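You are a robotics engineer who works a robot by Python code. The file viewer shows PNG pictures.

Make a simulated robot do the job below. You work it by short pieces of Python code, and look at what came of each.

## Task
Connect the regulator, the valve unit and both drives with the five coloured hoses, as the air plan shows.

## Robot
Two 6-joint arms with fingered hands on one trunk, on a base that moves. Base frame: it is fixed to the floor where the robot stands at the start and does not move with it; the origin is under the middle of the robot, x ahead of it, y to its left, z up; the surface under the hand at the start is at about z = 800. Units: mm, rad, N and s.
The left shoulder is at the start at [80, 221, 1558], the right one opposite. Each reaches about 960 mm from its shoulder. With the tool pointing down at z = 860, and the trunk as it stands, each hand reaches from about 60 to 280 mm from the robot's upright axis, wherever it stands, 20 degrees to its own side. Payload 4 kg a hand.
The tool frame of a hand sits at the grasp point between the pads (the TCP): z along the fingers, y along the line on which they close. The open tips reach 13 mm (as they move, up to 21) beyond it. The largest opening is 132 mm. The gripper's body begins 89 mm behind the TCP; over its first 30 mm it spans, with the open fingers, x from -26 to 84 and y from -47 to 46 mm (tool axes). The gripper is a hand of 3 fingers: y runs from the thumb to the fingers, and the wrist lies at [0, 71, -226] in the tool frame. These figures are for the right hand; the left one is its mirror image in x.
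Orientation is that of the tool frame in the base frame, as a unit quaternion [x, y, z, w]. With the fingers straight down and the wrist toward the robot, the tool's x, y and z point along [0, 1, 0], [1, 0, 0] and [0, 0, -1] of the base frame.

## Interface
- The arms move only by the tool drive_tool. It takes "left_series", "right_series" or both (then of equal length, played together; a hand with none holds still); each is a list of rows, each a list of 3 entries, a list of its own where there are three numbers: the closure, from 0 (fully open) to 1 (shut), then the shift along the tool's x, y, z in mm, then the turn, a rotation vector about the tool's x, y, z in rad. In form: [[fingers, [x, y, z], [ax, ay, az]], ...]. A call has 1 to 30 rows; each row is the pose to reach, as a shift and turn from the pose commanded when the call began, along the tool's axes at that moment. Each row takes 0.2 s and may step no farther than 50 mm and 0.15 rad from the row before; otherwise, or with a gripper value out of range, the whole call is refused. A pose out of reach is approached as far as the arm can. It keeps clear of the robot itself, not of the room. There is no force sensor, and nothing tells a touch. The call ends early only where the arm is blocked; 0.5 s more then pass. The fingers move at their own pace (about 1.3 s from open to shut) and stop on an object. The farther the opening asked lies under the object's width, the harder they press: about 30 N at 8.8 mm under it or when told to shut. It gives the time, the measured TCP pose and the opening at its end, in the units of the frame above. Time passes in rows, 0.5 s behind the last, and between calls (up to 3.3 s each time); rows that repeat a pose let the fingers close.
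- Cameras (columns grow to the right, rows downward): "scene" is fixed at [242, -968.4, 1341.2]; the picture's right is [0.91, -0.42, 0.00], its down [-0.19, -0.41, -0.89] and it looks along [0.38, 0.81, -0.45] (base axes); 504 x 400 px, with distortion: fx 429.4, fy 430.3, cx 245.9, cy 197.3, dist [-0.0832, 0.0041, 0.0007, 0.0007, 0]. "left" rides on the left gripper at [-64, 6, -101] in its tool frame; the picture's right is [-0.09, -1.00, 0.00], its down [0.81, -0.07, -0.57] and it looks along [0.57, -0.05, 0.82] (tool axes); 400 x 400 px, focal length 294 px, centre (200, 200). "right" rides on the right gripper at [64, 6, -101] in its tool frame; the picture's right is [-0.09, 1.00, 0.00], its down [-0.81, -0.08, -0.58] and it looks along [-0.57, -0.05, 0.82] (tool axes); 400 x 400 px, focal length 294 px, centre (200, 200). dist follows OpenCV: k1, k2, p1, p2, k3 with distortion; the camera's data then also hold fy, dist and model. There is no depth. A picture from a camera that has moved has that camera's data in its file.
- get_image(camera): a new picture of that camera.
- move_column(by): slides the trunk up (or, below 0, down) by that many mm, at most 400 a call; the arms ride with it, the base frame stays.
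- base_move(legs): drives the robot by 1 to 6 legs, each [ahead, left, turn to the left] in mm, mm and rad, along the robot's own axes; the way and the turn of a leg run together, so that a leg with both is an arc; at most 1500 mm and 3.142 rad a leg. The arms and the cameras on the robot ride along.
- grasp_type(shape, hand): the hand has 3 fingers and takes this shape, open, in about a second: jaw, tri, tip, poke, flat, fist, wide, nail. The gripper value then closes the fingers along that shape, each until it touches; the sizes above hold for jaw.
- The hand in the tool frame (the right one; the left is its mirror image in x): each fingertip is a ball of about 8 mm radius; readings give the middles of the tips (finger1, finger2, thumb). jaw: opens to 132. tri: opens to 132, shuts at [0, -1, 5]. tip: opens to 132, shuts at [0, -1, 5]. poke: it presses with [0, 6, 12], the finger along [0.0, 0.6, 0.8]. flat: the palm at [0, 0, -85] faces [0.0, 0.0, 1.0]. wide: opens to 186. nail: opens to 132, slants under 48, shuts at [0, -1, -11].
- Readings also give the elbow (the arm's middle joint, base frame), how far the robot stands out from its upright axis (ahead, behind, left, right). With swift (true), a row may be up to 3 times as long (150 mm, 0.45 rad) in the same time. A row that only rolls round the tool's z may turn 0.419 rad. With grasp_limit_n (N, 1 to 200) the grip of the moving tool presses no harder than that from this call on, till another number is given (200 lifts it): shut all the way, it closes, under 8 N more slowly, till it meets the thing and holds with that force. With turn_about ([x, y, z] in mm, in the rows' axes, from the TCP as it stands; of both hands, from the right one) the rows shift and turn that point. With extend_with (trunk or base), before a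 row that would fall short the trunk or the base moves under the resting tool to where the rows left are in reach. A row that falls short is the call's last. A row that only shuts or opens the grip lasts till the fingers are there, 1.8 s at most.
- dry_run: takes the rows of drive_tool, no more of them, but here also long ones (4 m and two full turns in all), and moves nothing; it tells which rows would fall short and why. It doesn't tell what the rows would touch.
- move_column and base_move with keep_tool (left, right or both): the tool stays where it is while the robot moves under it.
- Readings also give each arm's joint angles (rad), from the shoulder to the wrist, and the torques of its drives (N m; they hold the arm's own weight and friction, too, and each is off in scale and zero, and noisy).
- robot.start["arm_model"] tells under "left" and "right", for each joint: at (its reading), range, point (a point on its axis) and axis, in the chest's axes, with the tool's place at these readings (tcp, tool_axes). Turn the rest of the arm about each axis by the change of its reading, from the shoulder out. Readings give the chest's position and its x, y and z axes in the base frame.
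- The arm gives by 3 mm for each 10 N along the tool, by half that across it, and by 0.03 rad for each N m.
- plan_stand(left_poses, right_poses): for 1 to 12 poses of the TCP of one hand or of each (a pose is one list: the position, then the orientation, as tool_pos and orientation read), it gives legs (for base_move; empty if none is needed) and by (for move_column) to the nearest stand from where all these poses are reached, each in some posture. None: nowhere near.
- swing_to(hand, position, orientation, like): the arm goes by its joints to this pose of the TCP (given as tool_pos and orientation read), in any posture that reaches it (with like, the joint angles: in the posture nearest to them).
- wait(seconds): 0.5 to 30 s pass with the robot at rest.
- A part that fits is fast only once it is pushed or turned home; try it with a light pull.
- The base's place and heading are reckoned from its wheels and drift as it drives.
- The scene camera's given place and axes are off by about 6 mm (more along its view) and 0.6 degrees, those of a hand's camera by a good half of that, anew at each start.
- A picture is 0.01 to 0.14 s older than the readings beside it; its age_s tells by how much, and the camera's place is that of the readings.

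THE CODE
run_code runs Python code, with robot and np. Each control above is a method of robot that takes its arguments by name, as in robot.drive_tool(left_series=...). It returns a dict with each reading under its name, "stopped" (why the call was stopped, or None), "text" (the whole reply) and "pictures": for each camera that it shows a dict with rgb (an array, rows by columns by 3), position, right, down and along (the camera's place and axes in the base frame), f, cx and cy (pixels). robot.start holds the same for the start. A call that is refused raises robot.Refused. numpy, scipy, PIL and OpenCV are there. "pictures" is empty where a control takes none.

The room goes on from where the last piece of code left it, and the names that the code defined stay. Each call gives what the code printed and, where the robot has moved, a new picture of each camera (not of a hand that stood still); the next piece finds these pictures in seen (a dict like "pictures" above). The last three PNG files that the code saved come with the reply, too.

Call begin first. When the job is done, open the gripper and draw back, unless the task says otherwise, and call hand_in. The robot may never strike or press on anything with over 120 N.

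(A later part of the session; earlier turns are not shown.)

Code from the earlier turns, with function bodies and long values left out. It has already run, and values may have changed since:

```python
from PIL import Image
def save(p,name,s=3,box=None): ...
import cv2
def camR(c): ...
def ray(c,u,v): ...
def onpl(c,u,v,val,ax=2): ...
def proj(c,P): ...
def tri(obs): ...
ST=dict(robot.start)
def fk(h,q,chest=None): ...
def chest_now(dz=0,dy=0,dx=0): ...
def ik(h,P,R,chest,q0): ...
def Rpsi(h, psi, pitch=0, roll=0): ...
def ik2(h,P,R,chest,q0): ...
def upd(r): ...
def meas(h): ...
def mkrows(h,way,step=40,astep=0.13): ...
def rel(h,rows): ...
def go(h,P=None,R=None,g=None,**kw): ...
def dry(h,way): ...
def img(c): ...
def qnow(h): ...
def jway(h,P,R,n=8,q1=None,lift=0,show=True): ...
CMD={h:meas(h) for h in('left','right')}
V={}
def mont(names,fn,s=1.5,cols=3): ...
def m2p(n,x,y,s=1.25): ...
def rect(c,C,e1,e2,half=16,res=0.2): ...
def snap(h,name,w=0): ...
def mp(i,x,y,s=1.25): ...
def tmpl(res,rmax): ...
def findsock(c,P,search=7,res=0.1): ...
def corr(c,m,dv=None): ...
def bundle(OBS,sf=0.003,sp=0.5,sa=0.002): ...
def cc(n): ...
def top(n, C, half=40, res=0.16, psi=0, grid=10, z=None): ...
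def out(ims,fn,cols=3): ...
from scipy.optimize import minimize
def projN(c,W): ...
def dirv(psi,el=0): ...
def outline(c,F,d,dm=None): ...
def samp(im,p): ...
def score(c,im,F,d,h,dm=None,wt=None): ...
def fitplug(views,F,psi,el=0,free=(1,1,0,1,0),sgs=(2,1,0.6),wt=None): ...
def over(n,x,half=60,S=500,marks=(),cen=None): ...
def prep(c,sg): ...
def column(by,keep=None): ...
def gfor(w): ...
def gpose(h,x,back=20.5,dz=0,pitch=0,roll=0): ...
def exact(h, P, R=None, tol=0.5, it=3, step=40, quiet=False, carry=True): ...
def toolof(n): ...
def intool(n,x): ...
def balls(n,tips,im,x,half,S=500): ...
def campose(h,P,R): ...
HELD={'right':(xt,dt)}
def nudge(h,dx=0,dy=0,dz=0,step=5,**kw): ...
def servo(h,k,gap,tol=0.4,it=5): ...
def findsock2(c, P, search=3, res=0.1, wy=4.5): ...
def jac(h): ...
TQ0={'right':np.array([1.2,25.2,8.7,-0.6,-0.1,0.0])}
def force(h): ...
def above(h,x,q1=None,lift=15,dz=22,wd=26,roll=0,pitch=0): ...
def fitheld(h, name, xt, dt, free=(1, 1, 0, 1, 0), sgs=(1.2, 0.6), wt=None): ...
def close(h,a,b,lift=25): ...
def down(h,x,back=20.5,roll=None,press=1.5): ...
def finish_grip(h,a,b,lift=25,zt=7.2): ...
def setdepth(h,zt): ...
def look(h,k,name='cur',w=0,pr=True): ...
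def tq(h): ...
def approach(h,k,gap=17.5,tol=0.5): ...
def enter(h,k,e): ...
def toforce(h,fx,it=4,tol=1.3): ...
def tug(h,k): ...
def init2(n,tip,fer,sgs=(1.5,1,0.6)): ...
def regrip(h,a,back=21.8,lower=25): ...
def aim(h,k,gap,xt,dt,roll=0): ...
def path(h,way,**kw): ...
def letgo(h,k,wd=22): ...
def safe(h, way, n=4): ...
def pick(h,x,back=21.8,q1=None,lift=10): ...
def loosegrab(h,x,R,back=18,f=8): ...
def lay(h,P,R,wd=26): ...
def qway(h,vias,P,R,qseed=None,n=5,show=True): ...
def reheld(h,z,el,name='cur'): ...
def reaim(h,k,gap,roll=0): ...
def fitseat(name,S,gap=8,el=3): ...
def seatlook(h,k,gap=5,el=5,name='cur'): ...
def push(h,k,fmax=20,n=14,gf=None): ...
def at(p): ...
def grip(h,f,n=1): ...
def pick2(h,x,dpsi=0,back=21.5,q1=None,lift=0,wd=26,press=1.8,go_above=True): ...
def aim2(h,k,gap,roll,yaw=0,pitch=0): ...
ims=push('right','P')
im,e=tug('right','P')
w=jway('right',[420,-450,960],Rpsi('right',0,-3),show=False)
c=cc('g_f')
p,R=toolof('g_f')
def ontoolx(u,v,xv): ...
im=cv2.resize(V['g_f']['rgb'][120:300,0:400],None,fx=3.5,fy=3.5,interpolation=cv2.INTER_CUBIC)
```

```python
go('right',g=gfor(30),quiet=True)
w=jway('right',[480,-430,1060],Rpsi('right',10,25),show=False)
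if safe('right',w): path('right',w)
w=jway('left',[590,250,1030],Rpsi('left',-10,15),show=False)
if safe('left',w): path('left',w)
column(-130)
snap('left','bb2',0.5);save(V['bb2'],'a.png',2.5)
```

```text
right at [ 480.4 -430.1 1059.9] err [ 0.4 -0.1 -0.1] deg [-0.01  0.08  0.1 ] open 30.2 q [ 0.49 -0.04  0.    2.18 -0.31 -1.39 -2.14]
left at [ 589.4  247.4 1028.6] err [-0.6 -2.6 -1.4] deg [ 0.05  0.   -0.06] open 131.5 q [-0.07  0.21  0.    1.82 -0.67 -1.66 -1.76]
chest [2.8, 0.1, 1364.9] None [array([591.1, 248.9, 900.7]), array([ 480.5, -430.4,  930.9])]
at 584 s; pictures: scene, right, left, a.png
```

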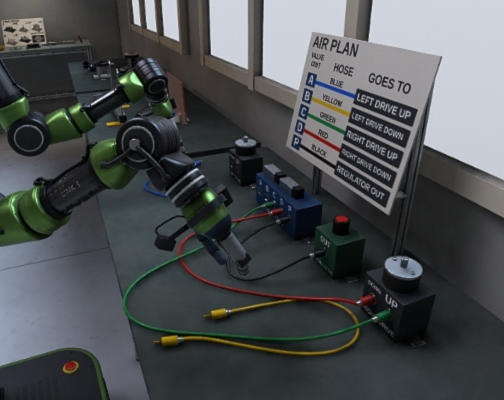

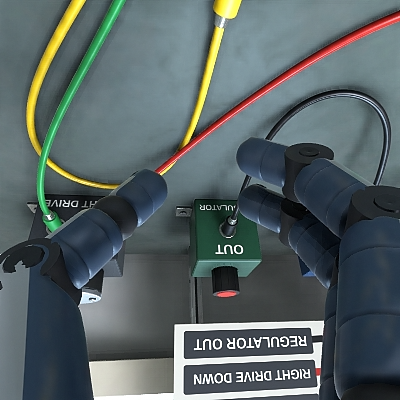

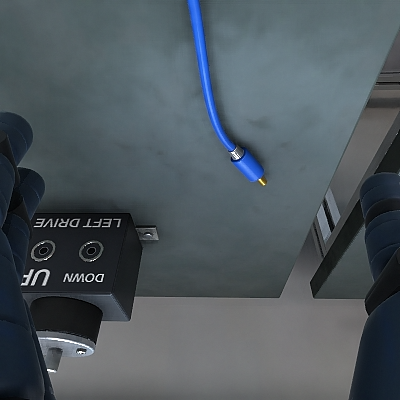

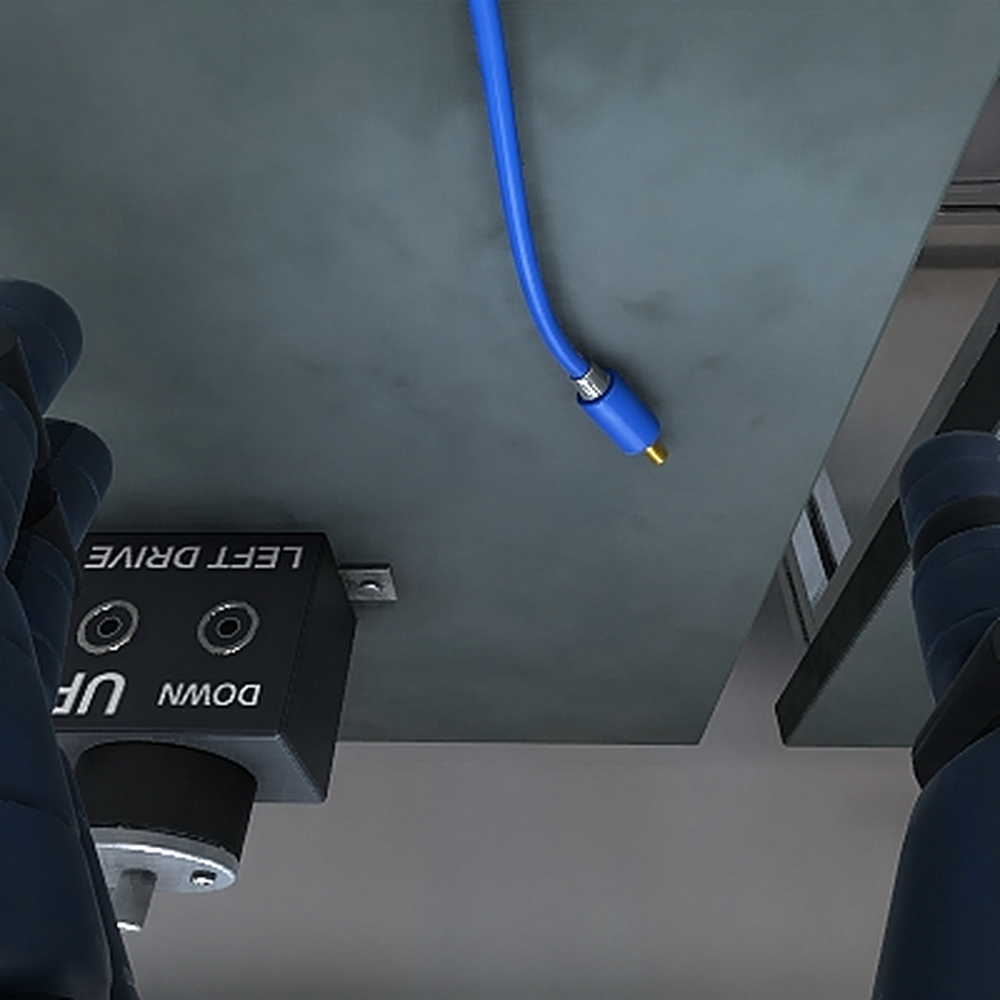

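```python
b1=init2('bb2',(264,184),(237,154))
P,R=gpose('left',b1,roll=-3)
for dz in(0,-20,-40):print(dz,ik2('left',P,R,chest_now(dz),qnow('left')),ik2('left',P+[0,0,25],R,chest_now(dz),qnow('left')))
Pq,Rq=aim('left','LU',-5,np.array([21.5,-2,6.5]),np.array([0.997,-0.07,0]))
for dz in(0,-20,-40,-60):print('LU',dz,ik2('left',Pq,Rq,chest_now(dz),qnow('left')))
out([over('bb2',b1,50)],'a.png',1)
```

```text
plug [678.61 283.63 807.5   34.26   0.  ] len 42
0 (array([ 0.  ,  0.74,  0.  ,  0.73, -0.54, -1.83, -1.02]), np.float64(4.725603669679696e-13)) (array([ 0.  ,  0.72,  0.  ,  0.84, -0.56, -1.91, -1.07]), np.float64(1.1619017494268476e-12))
-20 (array([ 0.  ,  0.72,  0.  ,  0.82, -0.55, -1.89, -1.06]), np.float64(4.1697904671128785e-12)) (array([ 0.  ,  0.71,  0.  ,  0.92, -0.57, -1.96, -1.11]), np.float64(6.140884815465638e-13))
-40 (array([ 0.  ,  0.71,  0.  ,  0.9 , -0.57, -1.95, -1.1 ]), np.float64(6.004691681834571e-13)) (array([ 0.  ,  0.71,  0.  ,  0.97, -0.58, -2.01, -1.14]), np.float64(1.2258519299372148))
LU 0 (array([-0.31,  0.95,  0.  ,  0.43, -0.68, -1.55, -1.31]), np.float64(4.388345745193571e-13))
LU -20 (array([-0.31,  0.91,  0.  ,  0.58, -0.68, -1.63, -1.37]), np.float64(1.1621365857024996e-13))
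LU -40 (array([-0.31,  0.89,  0.  ,  0.68, -0.69, -1.69, -1.42]), np.float64(1.6523543567914096e-13))
LU -60 (array([-0.31,  0.88,  0.  ,  0.75, -0.69, -1.74, -1.46]), np.float64(2.0195709408891556e-13))
at 584 s; pictures: a.png
```

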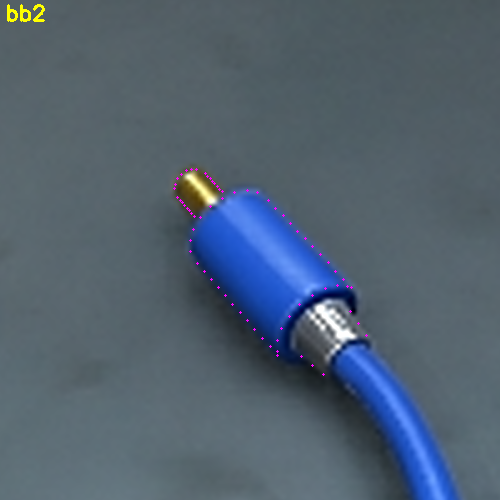

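```python
column(-10)
xx=pick2('left',b1,back=21.8,wd=24,press=2.2)
```

```text
chest [3.6, -1.1, 1350.1] None [array([589.8, 249.2, 889.6]), array([ 480. , -431.3,  919.5])]
left at [659.3 270.9 834.5] err [-1.29 -0.45 -1.5 ] deg [ 0.05  0.22 -0.04] open 24.2 q [ 0.    0.69  0.    0.94 -0.57 -1.96 -1.11]
plug [678.12 285.77 807.5   34.16   0.  ]
left at [660.4 273.7 818.6] err [ 0.32  0.17 -0.4 ] deg [ 0.06  0.22 -0.18] cmdoff [ 0.33 -0.86  1.08] open 24.2
in tool [20.93 -0.03 11.35 -0.11 -0.06]
trim [ 0.07 -1.65  0.  ] z 818.9
in tool [22.94 -1.49 11.65 -0.06 -0.1 ]
trim [0.91 0.69 0.  ] z 819.2
in tool [21.6  -2.25 10.94 -0.05 -0.1 ]
trim [-0.65  0.59  0.  ] z 818.6
left at [662.4 272.2 815. ] err [1.21 0.3  1.51] deg [0.12 0.   0.08] open 24.2 q [ 0.    0.71  0.    0.84 -0.56 -1.9  -1.06]
in tool [20.15 -1.36  6.5   0.08 -0.1 ]
grip 6 10.7 [[-12.0, 10.2, 5.1], [11.9, 11.7, 5.3], [-0.1, -14.3, 3.0]] [661.3 272.2 814.7]
in tool [20.13 -2.74  6.5  -3.94  0.  ]
grip 12 9.8 [[-12.0, 10.2, 5.1], [11.9, 11.7, 5.3], [0.8, -14.2, 3.4]] [661.4 272.1 814.7]
grip 20 10.8 [[-12.0, 10.2, 5.1], [11.9, 11.7, 5.3], [0.8, -14.2, 3.4]] [661.4 272.  814.2]
left at [661.4 272.  837.2] err [ 0.21  0.1  -1.29] deg [ 0.09  0.11 -0.07] open 10.8 q [ 0.    0.69  0.    0.93 -0.57 -1.96 -1.11]
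in tool [20.57 -2.47  6.3  -3.78  0.  ]
at 600 s; pictures: scene, right, left, a.png
```

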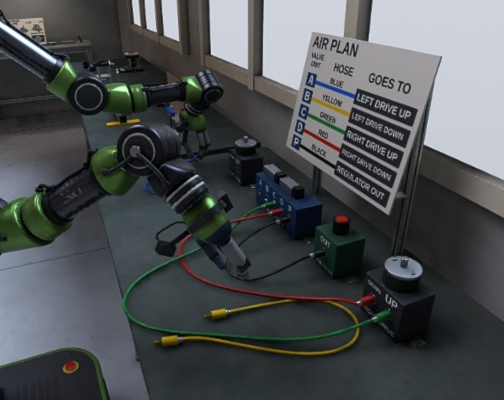

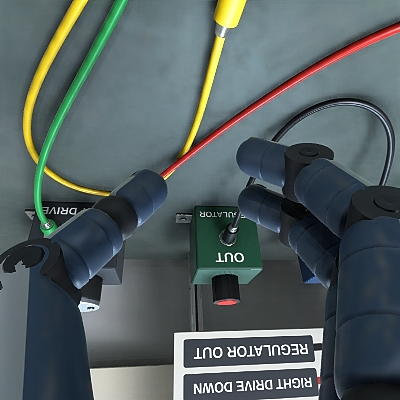

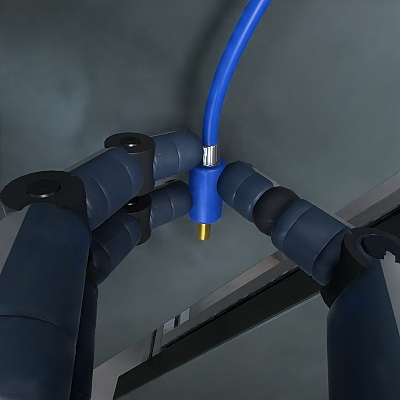

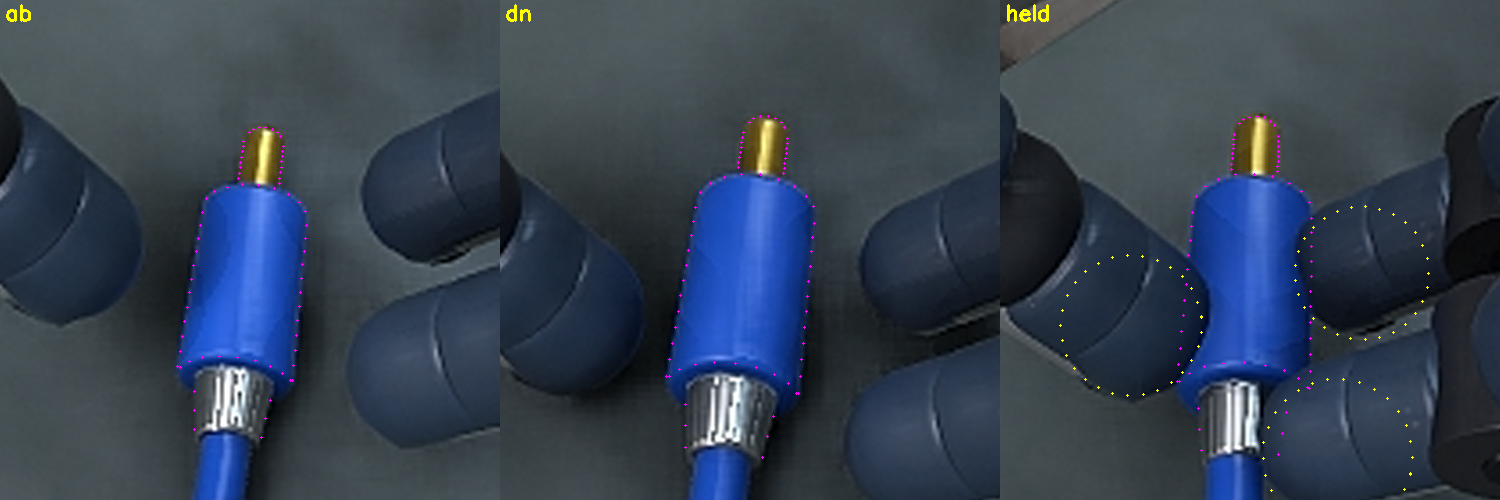

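```python
P,R=aim2('left','LU',32,0,-1,0.5)
w=[([650,230,850],Rpsi('left',15,0,-3)),(P+[-20,10,8],R),(P,R)]
if safe('left',w):
    path('left',w,step=20);TQ0['left']=tq('left')
    x,S,e=look('left','LU',w=0.5)
    fitheld('left','cur',*HELD['left'],free=(1,1,0,1,1),sgs=(0.8,0.6),wt=dict(t=2,p=1.5));xx=reheld('left',6.2,-0.5)
    x,S,e=approach('left','LU');im0=over('cur',x,50,500,marks=[S])
    ims,e=enter('left','LU',e);out([im0]+ims,'a.png',2)
```

```text
left at [677.   94.7 852.7] err [ 1.22 -0.76  0.91] deg [-0.23  0.06 -0.08] open 10.2 q [-0.32  0.7   0.    0.95 -0.7  -1.75 -1.47]
gap 30.5  tip dy -0.23 dz -0.05 | yaw -0.9 el 0.5 | sock 0.79 [0.  0.5 0.1] cmd-meas [-1.5 -0.2 -0. ] F [-0.5  0.1  0.3]
in tool [20.85 -2.53  6.3  -3.97 -3.83]
in tool [21.13 -2.54  6.2  -3.88 -0.5 ]
gap 30.1  tip dy -0.23 dz 0.18 | yaw -0.8 el 1.0 | sock 0.78 [0.  0.6 0.1] cmd-meas [-1.4 -0.2 -0. ] F [0. 0. 0.]
gap 21.9  tip dy 0.57 dz -1.43 | yaw -0.8 el 1.0 | sock 0.79 [0.  0.1 1.4] cmd-meas [-0.9 -0.3  0.1] F [ 0.3  0.  -0. ]
gap 17.7  tip dy 0.84 dz -0.16 | yaw -0.7 el 1.1 | sock 0.78 [ 0.   0.2 -0.1] cmd-meas [-1.6 -1.   1.3] F [ 0.5 -0.3 -0.1]
gap 17.8  tip dy -0.40 dz -0.02 | yaw -1.0 el 1.0 | sock 0.78 [0.  0.2 0.7] cmd-meas [-1.3 -0.6  0.4] F [ 0.2 -0.3  1.2]
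gap 14.4  tip dy -1.33 dz 0.69 | yaw -0.8 el 1.1 | sock 0.64 [0.  0.1 1.4] cmd-meas [-1.4  0.6 -1. ] F [-0.2  0.2 -0. ]
gap 13.1  tip dy -0.88 dz 0.36 | yaw -0.9 el 0.9 | sock 0.59 [ 0.   0.5 -0.4] cmd-meas [-0.2 -0.4  1. ] F [ 0.6 -0.1 -1. ]
gap 12.1  tip dy -0.90 dz 0.02 | yaw -0.7 el 0.9 | sock 0.63 [ 0.   0.4 -0.6] cmd-meas [ 1.3 -0.2  1.5] F [ 5.3 -0.5 -1.5]
at 612 s; pictures: scene, left, a.png
```

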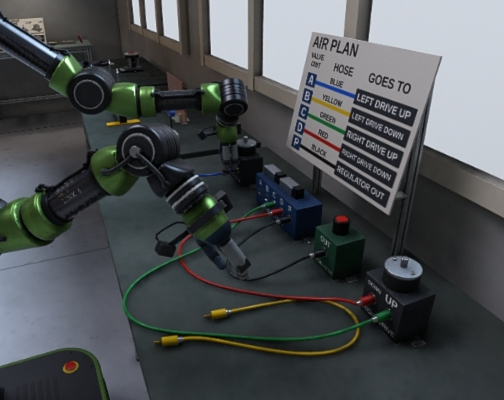

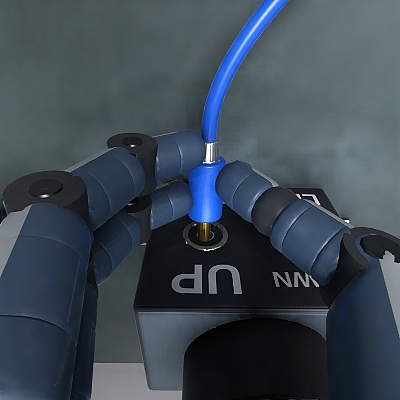

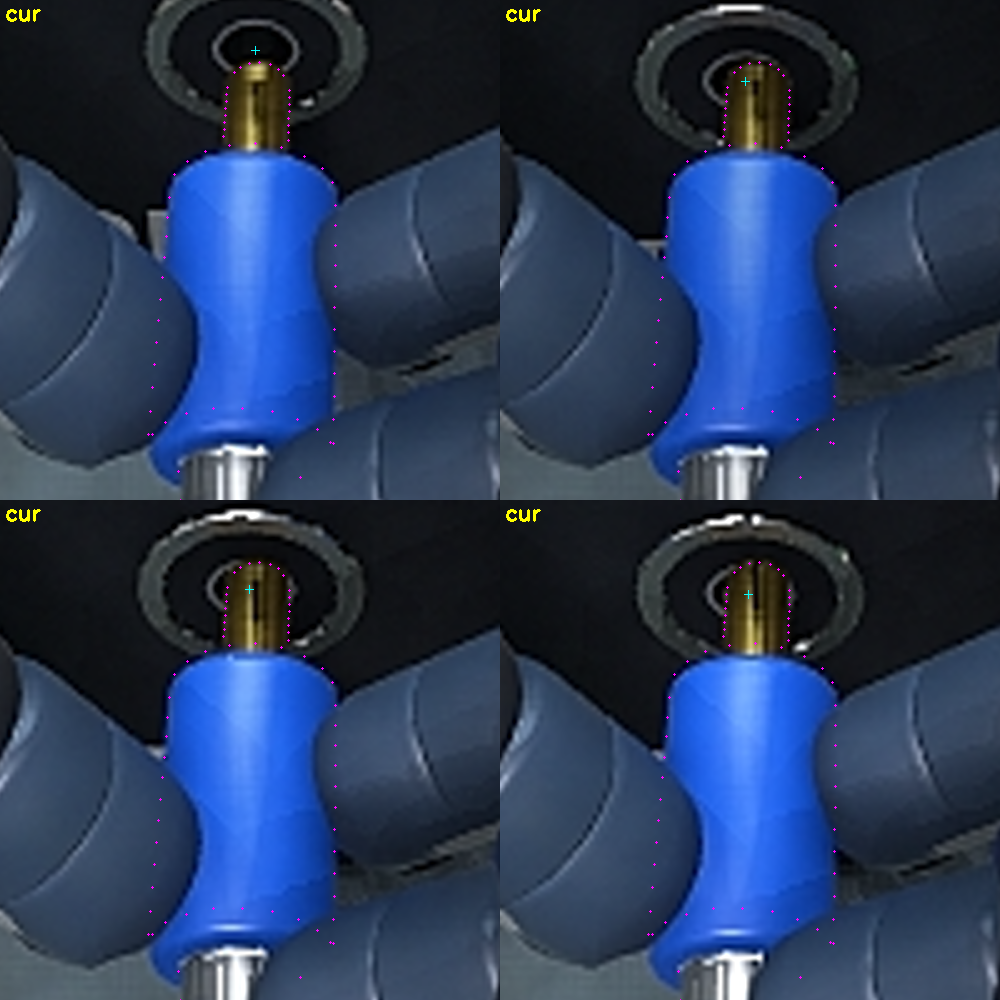

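```python
nudge('left',-7,0.7,0);snap('left','cur',0.5);reheld('left',5.3,-3)
x,S,e=look('left','LU');P,R=aim2('left','LU',19,0,-1,1.0);go('left',P+(CMD['left'][0]-toolof('cur')[0]),R,step=10,quiet=True)
def enter(h,k,e):
    ims=[]
    for i,dx in enumerate((max(e[0]-15.2,0.8),1.5,2,2)):
        dy,dz=(-0.6*e[1],-0.4*e[2]) if i==1 else (0,0)
        nudge(h,dx,dy,dz);x,S,e=look(h,k);ims.append(over('cur',x,50,500,marks=[S]))
        if force(h)[0]>4.5:break
    return ims,e
x,S,e=approach('left','LU')
ims,e=enter('left','LU',e);out(ims,'a.png',2)
```

```text
in tool [22.55 -2.33  5.3  -5.63 -3.  ]
gap 15.9  tip dy -0.19 dz 3.09 | yaw 0.9 el 3.5 | sock 0.76 [0.  0.6 0.4] cmd-meas [-0.5 -0.3 -0.9] F [ 0.3  0.3 -2.1]
gap 19.2  tip dy -0.04 dz -1.18 | yaw -0.7 el 1.3 | sock 0.78 [0.  0.4 0.4] cmd-meas [-0.3 -0.5  0. ] F [0. 0. 0.]
gap 17.1  tip dy 0.06 dz -1.23 | yaw -0.8 el 1.3 | sock 0.80 [0.  0.6 0.2] cmd-meas [-1.  -0.8  1. ] F [ 0.4 -0.3 -0.9]
gap 18.4  tip dy -0.74 dz -0.72 | yaw -0.8 el 1.2 | sock 0.77 [-0.  -0.1  1.1] cmd-meas [0.3 0.6 0.3] F [-0.1 -0.6  0.8]
gap 17.7  tip dy -0.45 dz 0.05 | yaw -0.8 el 1.2 | sock 0.77 [0.  0.3 0.4] cmd-meas [0.2 0.5 0.6] F [ 0.1  0.3 -0.9]
gap 14.5  tip dy 0.41 dz 0.11 | yaw -0.7 el 1.3 | sock 0.78 [0.  0.4 0.9] cmd-meas [-0.5 -0.4  0.2] F [ 0.3 -0.8  0.3]
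gap 13.1  tip dy -0.09 dz 0.19 | yaw -0.8 el 1.2 | sock 0.75 [ 0.   0.  -0.3] cmd-meas [-0.4  0.2  1.2] F [ 0.6 -0.6  0.4]
gap 11.1  tip dy 0.00 dz -0.21 | yaw -0.8 el 1.1 | sock 0.75 [0.  0.3 0. ] cmd-meas [-0.4 -0.2  1.2] F [-0.  -0.2  1.3]
gap 8.6  tip dy 0.58 dz 0.11 | yaw -0.7 el 1.4 | sock 0.71 [0.  0.8 0.4] cmd-meas [-0.9 -1.2  0.7] F [-0.4 -0.7  0.7]
at 618 s; pictures: scene, left, a.png
```

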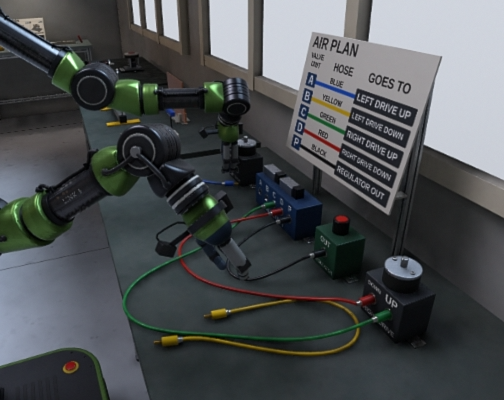

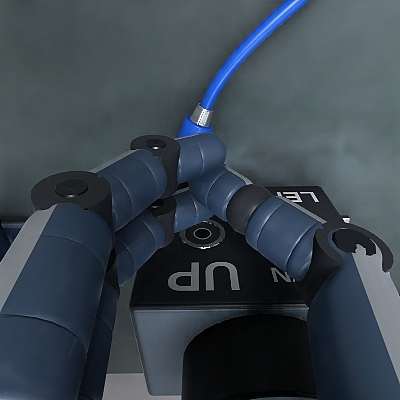

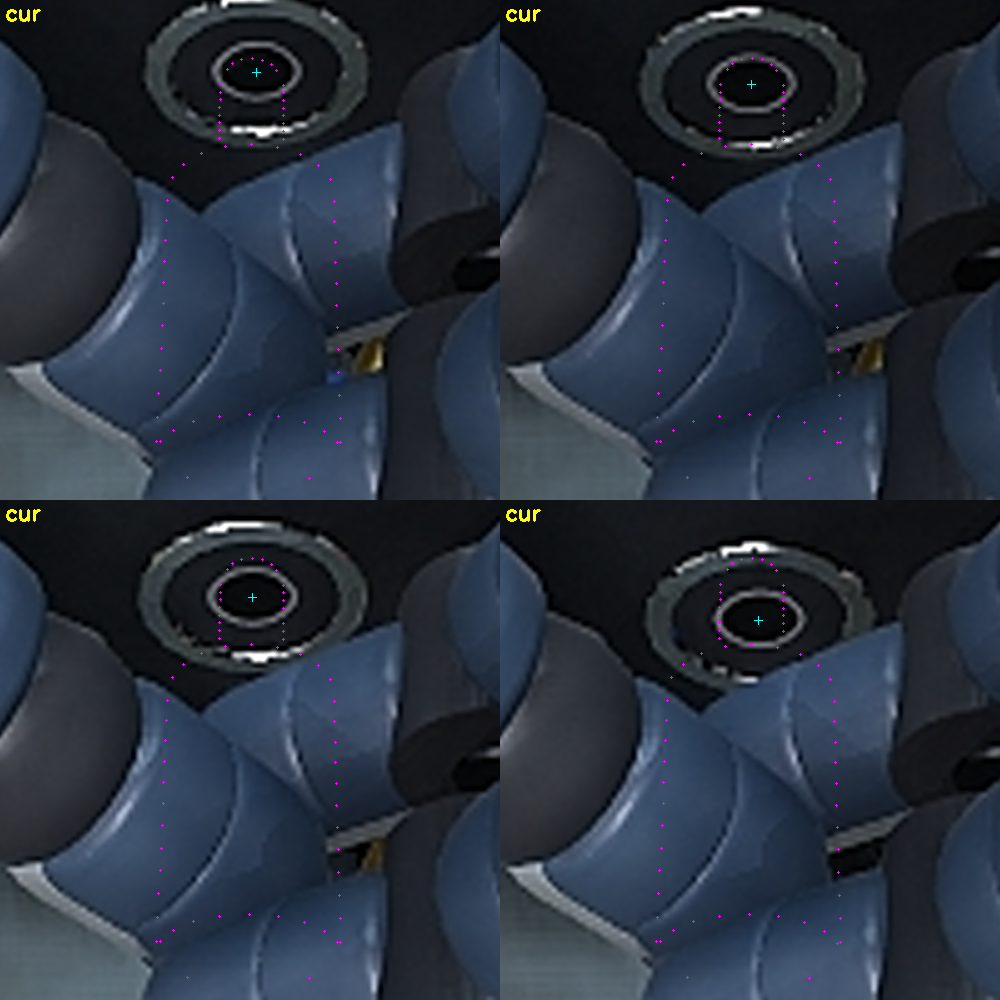

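```python
go('left',CMD['left'][0]+[-35,0,10],step=15,quiet=True);go('left',g=gfor(50),quiet=True);snap('left','bb3',0.5);save(V['bb3'],'a.png',2.5)
```

```text
at 621 s; pictures: scene, left, a.png
```

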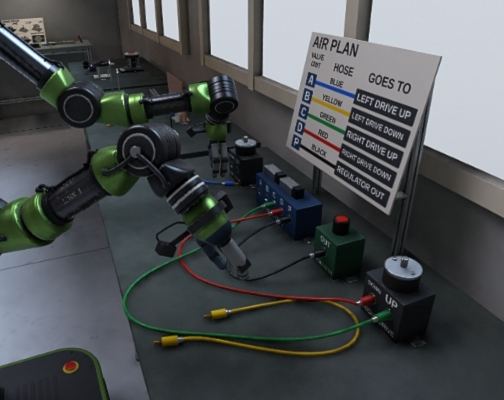

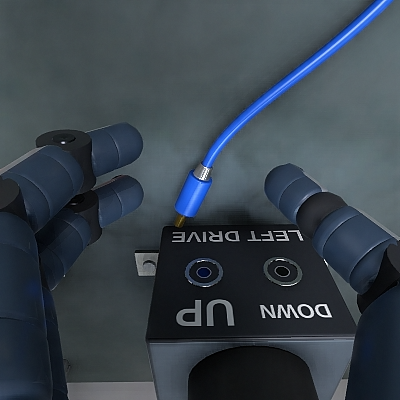

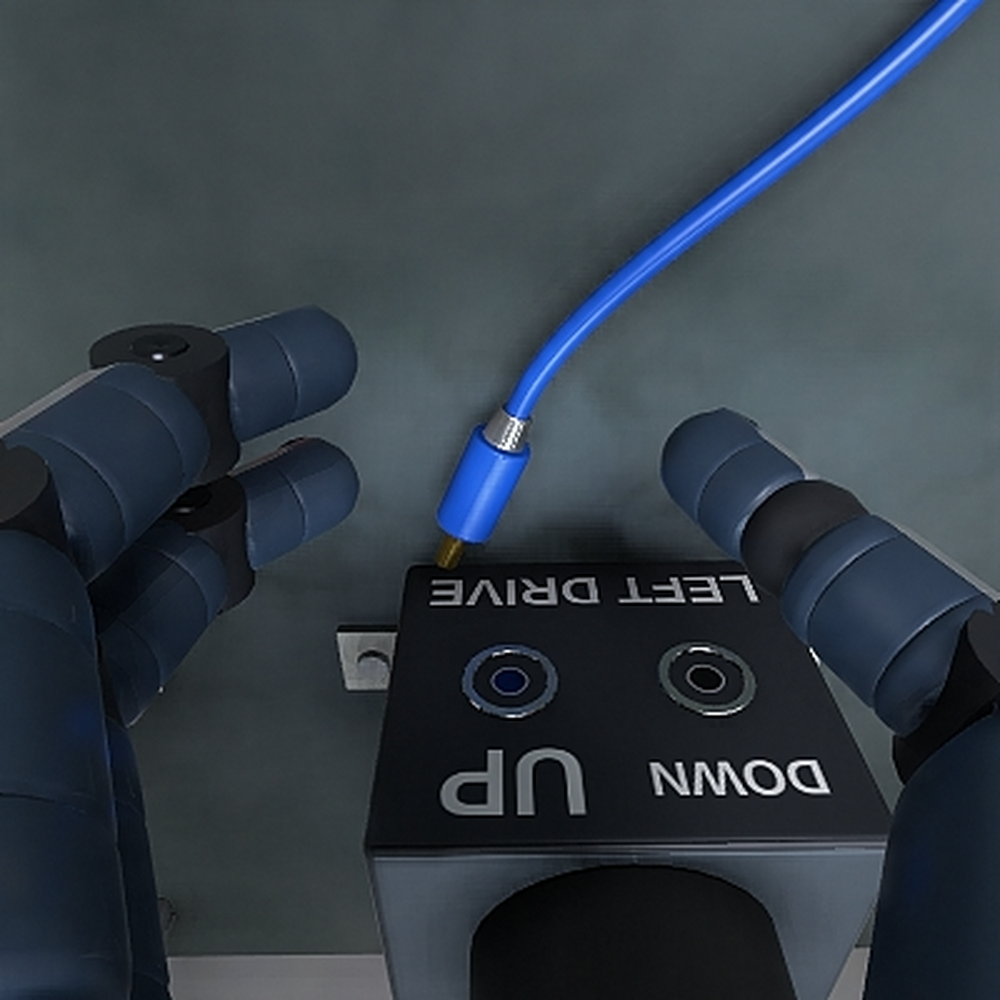

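```python
def width(h): t=np.array(ST[h+'_fingertips']);return (t[0,1]+t[1,1])/2-t[2,1]
def finish_grip(h,a,b,lift=25,zt=6.3):
    go(h,g=1.0,grasp_limit_n=10,quiet=True)
    go(h,CMD[h][0]+[0,0,lift],step=8);snap(h,'held');print('width',width(h),ST[h+'_fingertips'])
    s=-1 if h=='right' else 1
    a=a+np.array([s*0.83,0,1])*(zt-a[2]);a,b,xx=fitheld(h,'held',a,b,wt=dict(t=2,p=1.5));HELD[h]=(a,b)
    fitheld(h,'held',a,b,free=(1,1,0,1,1),sgs=(0.8,0.6),wt=dict(t=2,p=1.5));return xx
b1=init2('bb3',(178,226),(204,172));P,R=gpose('left',b1,roll=-3);print(P,P+R@[11,-56,-43],ik2('left',P,R,chest_now(),qnow('left')))
xx=pick2('left',b1,back=22,wd=24,press=3.5)
```

```text
plug [711.54  83.02 807.5  -26.14   0.  ] len 44
[693.14  92.05 813.5 ] [728.64 139.43 853.51] (array([-0.3 ,  0.72,  0.  ,  0.81, -0.64, -1.44, -1.67]), np.float64(1.3984914507916783e-13))
left at [692.1  92.8 835.7] err [ 0.31  0.09 -0.3 ] deg [-0.08 -0.08  0.24] open 24.1 q [-0.3   0.69  0.    0.94 -0.64 -1.52 -1.73]
plug [712.61  83.26 807.5  -26.1    0.  ]
left at [693.1  92.9 819.2] err [ 0.25 -0.04  0.2 ] deg [-0.1  -0.19  0.35] cmdoff [-0.58  0.7  -0.24] open 24.1
in tool [21.98  0.57 11.21 -0.01  0.24]
trim [-0.88 -1.75  0.  ] z 818.6
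in tool [20.73 -0.56  9.66  0.11  0.28]
trim [-1.44 -0.06  0.  ] z 817.1
in tool [22.95 -1.07  9.67  0.15  0.29]
trim [ 0.77 -0.57  0.  ] z 817.1
left at [691.4  92.5 815.6] err [0.99 0.31 3.24] deg [-0.04 -0.44  0.25] open 24.3 q [-0.3   0.69  0.    0.87 -0.64 -1.46 -1.68]
in tool [21.77 -0.03  6.5  -0.03  0.29]
grip 6 9.9 [[-11.9, 11.0, 4.7], [12.2, 12.4, 5.4], [-0.3, -14.0, 3.8]] [692.   92.1 815.4]
in tool [20.99 -1.41  6.5  -3.55  0.  ]
left at [691.3  92.1 837.3] err [ 0.89 -0.09 -0.06] deg [-0.1  -0.2   0.13] open 9.8 q [-0.3   0.68  0.    0.95 -0.64 -1.52 -1.73]
width 24.7 [[-11.9, 11.0, 4.7], [12.2, 12.4, 5.4], [0.2, -13.0, 2.6]]
in tool [20.46 -0.98  6.3  -3.2   0.  ]
in tool [20.57 -0.98  6.3  -3.21  0.87]
at 633 s; pictures: scene, left, a.png
```

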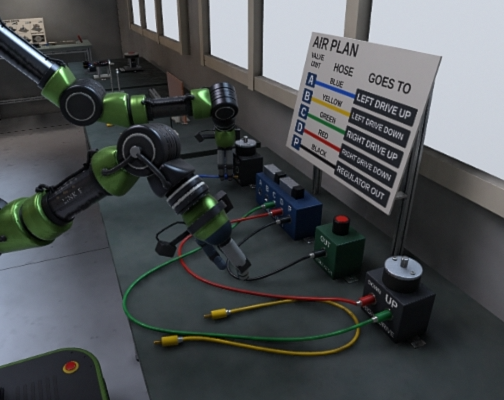

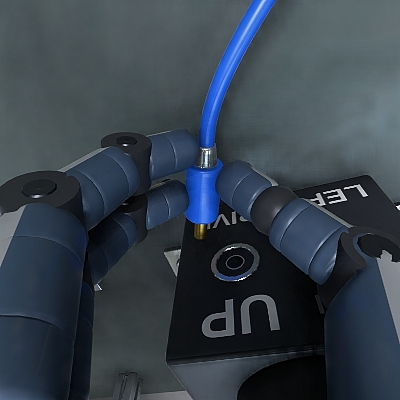

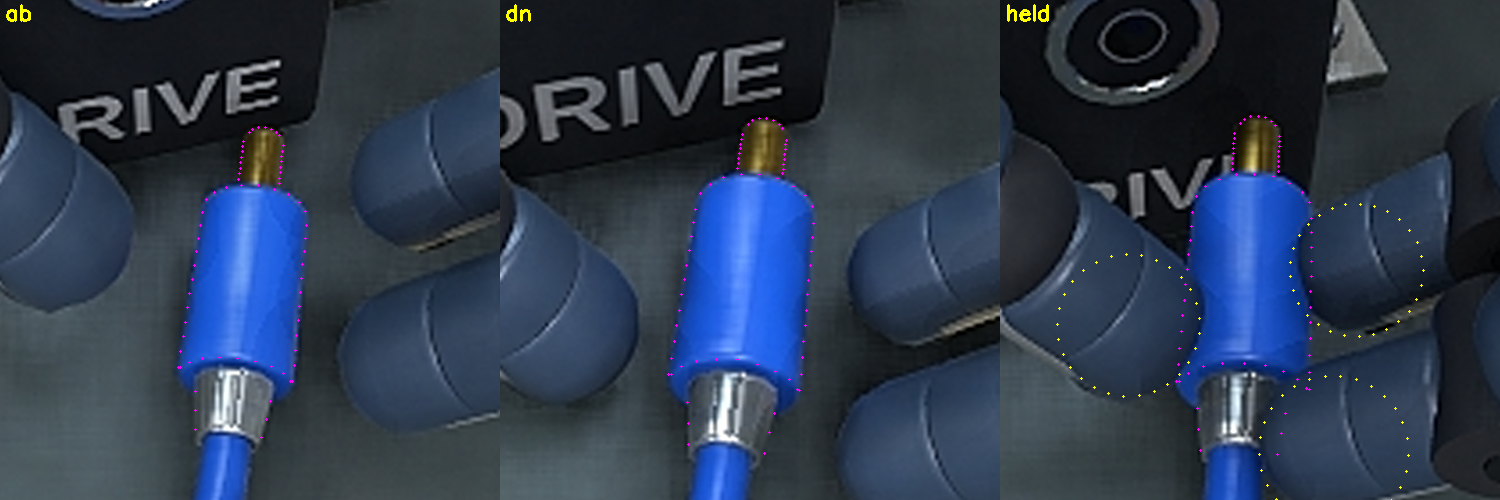

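```python
REF={}
def setref(h):
    a,b=HELD[h];REF[h]=a-b*16   # point of the axis between thumb and front finger
def track(h,name='cur'):
    c=cc(name);p,R=toolof(name);s=-1 if h=='right' else 1;a,b=HELD[h];G=REF[h]
    def mk(z):
        al,e=np.radians(z[1:]);d=np.array([s*np.cos(al)*np.cos(e),np.sin(al)*np.cos(e),np.sin(e)]);return G+[0,z[0],0]+16*d,d
    x=np.array([(a-16*b)[1]-G[1],np.degrees(np.arctan2(b[1],abs(b[0]))),np.degrees(np.arcsin(b[2]))]);im=prep(c,0.7)
    def f(z): a,b=mk(z);return -score(c,im,p+R@a,R@b,0.8,None,dict(t=2.5,p=1.5,r=0.3,e=0.3))
    x=minimize(f,x,method='Nelder-Mead',options=dict(initial_simplex=x+np.vstack([np.zeros(3),np.diag([.4,1,1])]),xatol=.02,fatol=.01)).x
    HELD[h]=mk(x);return x
_look=look
def look(h,k,name='cur',w=0,pr=True):
    if width(h)<19: raise RuntimeError('plug lost, width %.1f'%width(h))
    if TRACK.get(h):
        snap(h,name,w);z=track(h,name);w=0
        if pr:print('  [y %.1f yaw %.1f el %.1f w %.1f]'%(*z,width(h)),end=' ')
    r=_look(h,k,name,w,pr)
    if r[2][0]<16: TRACK[h]=False
    return r
TRACK={'left':True}
a,b=HELD['left'];HELD['left']=(a+np.array([0.83,0,1])*0.5,b);setref('left')
P,R=aim2('left','LU',26,0,-1,0.5)
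path('left',[(CMD['left'][0]+[-14,0,8],None),(P,R)],step=12);TQ0['left']=tq('left')
x,S,e=approach('left','LU')
ims,e=enter('left','LU',e);out(ims,'a.png',2)
```

```text
left at [681.3  95.8 852.1] err [-0.34 -0.7  -0.19] deg [ 0.23 -0.09  0.03] open 9.8 q [-0.32  0.72  0.    0.92 -0.7  -1.74 -1.45]
  [y -0.1 yaw -3.0 el 0.3 w 24.7] gap 25.9  tip dy -0.21 dz -0.85 | yaw -1.1 el 0.3 | sock 0.79 [0.  0.5 0. ] cmd-meas [-0.1 -0.1  0.7] F [0. 0. 0.]
  [y -0.2 yaw -2.9 el 0.3 w 24.7] gap 21.9  tip dy 0.68 dz 0.06 | yaw -1.2 el 0.2 | sock 0.77 [-0.  -0.2  0.6] cmd-meas [ 0.4 -0.2 -0.1] F [ 0.7 -0.  -1.2]
  [y -0.0 yaw -3.3 el 0.1 w 24.7] gap 17.8  tip dy 0.06 dz -0.09 | yaw -0.8 el 0.4 | sock 0.78 [-0.  -0.6  1.3] cmd-meas [-0.2  0.4 -0.6] F [ 0.7 -0.1 -0.7]
  [y 0.0 yaw -3.5 el -0.2 w 24.7] gap 14.9  tip dy -0.17 dz -0.57 | yaw -0.5 el 0.8 | sock 0.77 [-0.  -0.3  0.5] cmd-meas [-0.5  0.4  0.9] F [ 0.3 -0.4  0.7]
gap 13.2  tip dy -0.09 dz -1.20 | yaw -0.7 el 0.8 | sock 0.75 [0.  0.2 1.5] cmd-meas [-0.7 -0.1  0.7] F [ 0.2  0.1 -0.2]
gap 12.9  tip dy 0.15 dz 1.05 | yaw -0.6 el 0.7 | sock 0.66 [0.  0.8 0.8] cmd-meas [ 0.9 -1.  -0.9] F [0.1 0.1 0.5]
gap 10.3  tip dy 0.11 dz 0.31 | yaw -0.6 el 0.6 | sock 0.64 [0.  0.1 0.2] cmd-meas [ 0.4 -0.2  0.4] F [ 1.7 -0.6  1.4]
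at 639 s; pictures: scene, left, a.png
```

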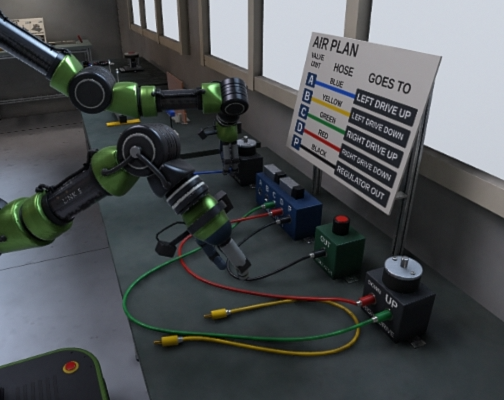

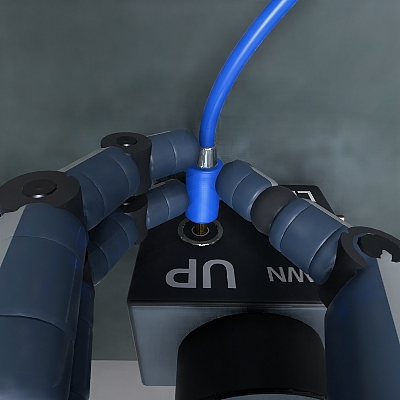

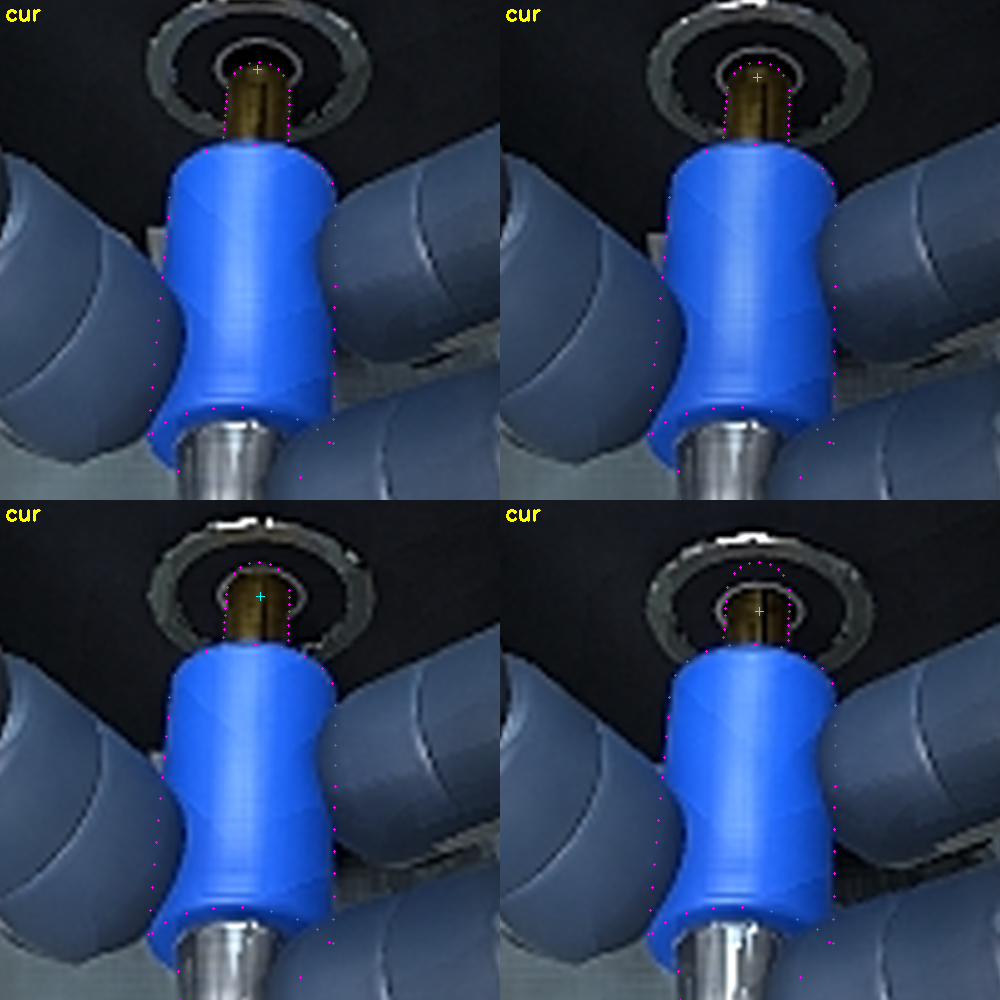

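```python
nudge('left',3,0,0.3);look('left','LU')
ims=push('left','LU',gf=17);out(ims[-6:],'a.png',3)
```

```text
gap 8.9  tip dy 0.62 dz 1.02 | yaw -0.5 el 0.6 | sock 0.59 [0.  0.7 0.7] cmd-meas [ 1.9 -1.4 -0.5] F [4.8 0.1 0.8]
gap 6.7  tip dy 1.00 dz 1.68 | yaw -0.5 el 0.6 | sock 0.43 [0. 0. 0.] cmd-meas [ 1.7 -1.  -0.5] F [ 3.4 -0.4  1.3]
gap 4.2  tip dy 0.55 dz 1.50 | yaw -0.5 el 0.6 | sock 0.40 [0. 0. 0.] cmd-meas [ 1.3 -0.5 -0.2] F [ 7.2 -0.9  1.2]
gap 4.3  tip dy 1.39 dz -0.18 | yaw -0.5 el 0.4 | sock 0.38 [0. 0. 0.] cmd-meas [ 3.3 -1.4  1.5] F [ 9.7 -0.2  0.3]
gap 2.4  tip dy 0.85 dz 1.05 | yaw -0.5 el 0.3 | sock 0.28 [0. 0. 0.] cmd-meas [ 3.4 -0.8  0.6] F [13.4 -0.2 -0.2]
gap 1.3  tip dy 0.58 dz 1.30 | yaw -0.6 el 0.3 | sock 0.21 [0. 0. 0.] cmd-meas [ 4.3 -0.6  0.8] F [15.5  0.8 -0.6]
gap -2.5  tip dy 0.04 dz 1.34 | yaw -0.5 el 0.2 | sock 0.02 [0. 0. 0.] cmd-meas [2.5 0.  1.3] F [12.2 -0.8  2. ]
gap -3.0  tip dy -0.17 dz 1.23 | yaw -0.5 el 0.2 | sock 0.02 [0. 0. 0.] cmd-meas [4.  0.3 1.4] F [15.2 -0.8  0.5]
at 646 s; pictures: scene, left, a.png
```

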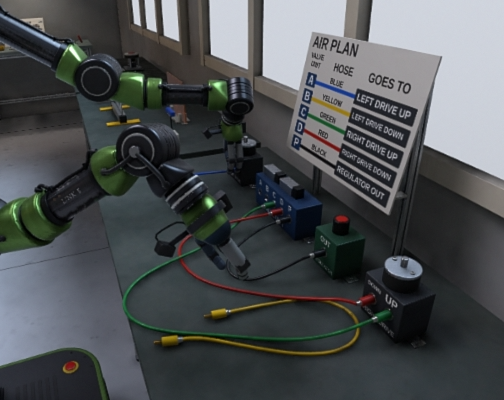

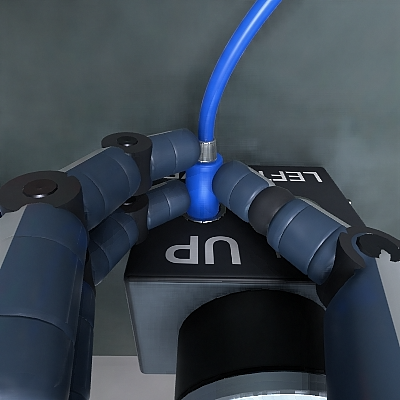

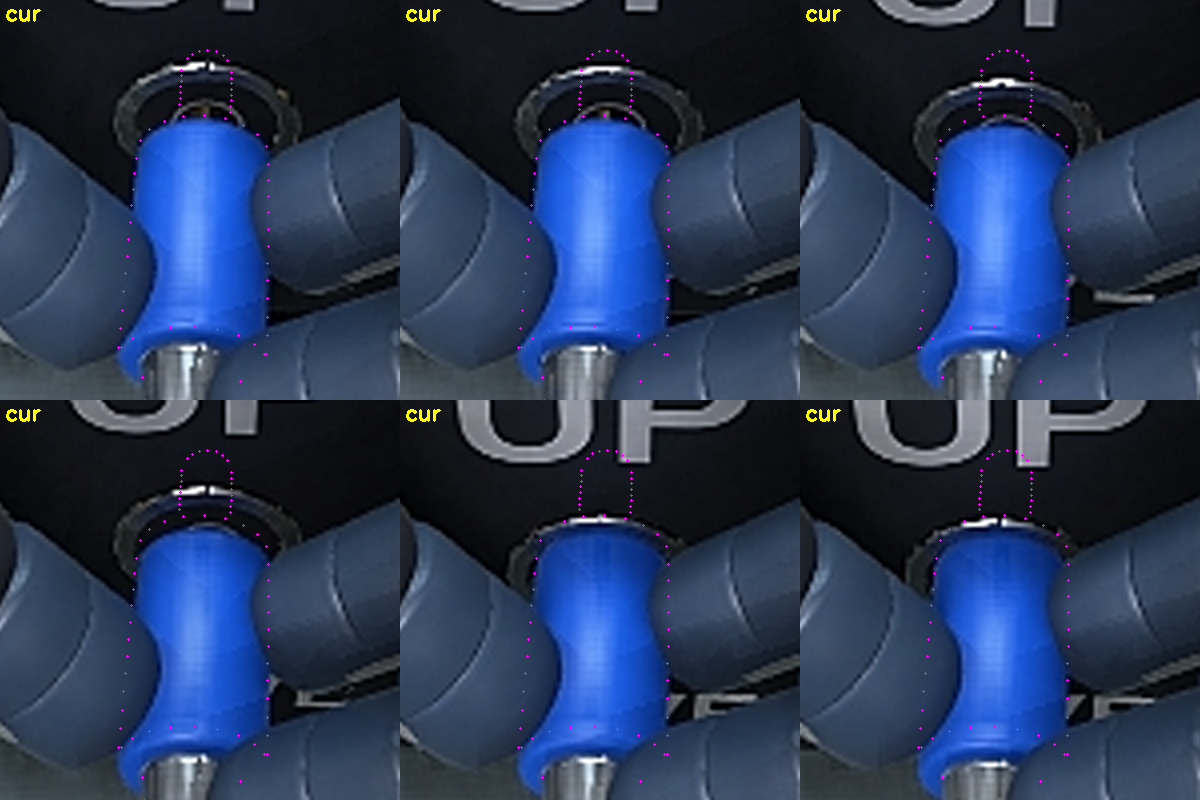

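```python
im,e=tug('left','LU')
if e[0]<1: out([im,letgo('left','LU',22)],'a.png',2)
go('left',[650,100,890],Rpsi('left',-10,5),step=25,quiet=True);go('left',g=0.1,quiet=True)
w=jway('left',[490,110,950],Rpsi('left',-45,10),show=False)
if safe('left',w):path('left',w)
snap('left','bb4',0.5);save(V['bb4'],'b.png',2.5)
```

```text
neutral [ 0.09 -0.96 -0.91]
pull [-4.85 -0.53 -0.6 ]
gap -1.3  tip dy -0.91 dz 0.63 | yaw -0.5 el 1.0 | sock 0.02 [0. 0. 0.] cmd-meas [-1.7  1.3  0.3] F [-4.8 -0.5 -0.6]
seat [ 6.71  0.28 -1.32]
neutral [ 2.06 -0.63  0.09]
seated gap 1.7915850395864177 [726.73  94.04 845.79  -2.21   0.  ]
left at [490.4 110.2 946.7] err [ 0.4  0.2 -3.3] deg [-0.03 -0.17  0.02] open 117.5 q [-0.38  0.08  0.    2.19 -0.58 -1.77 -2.17]
at 659 s; pictures: scene, left, a.png, b.png
```

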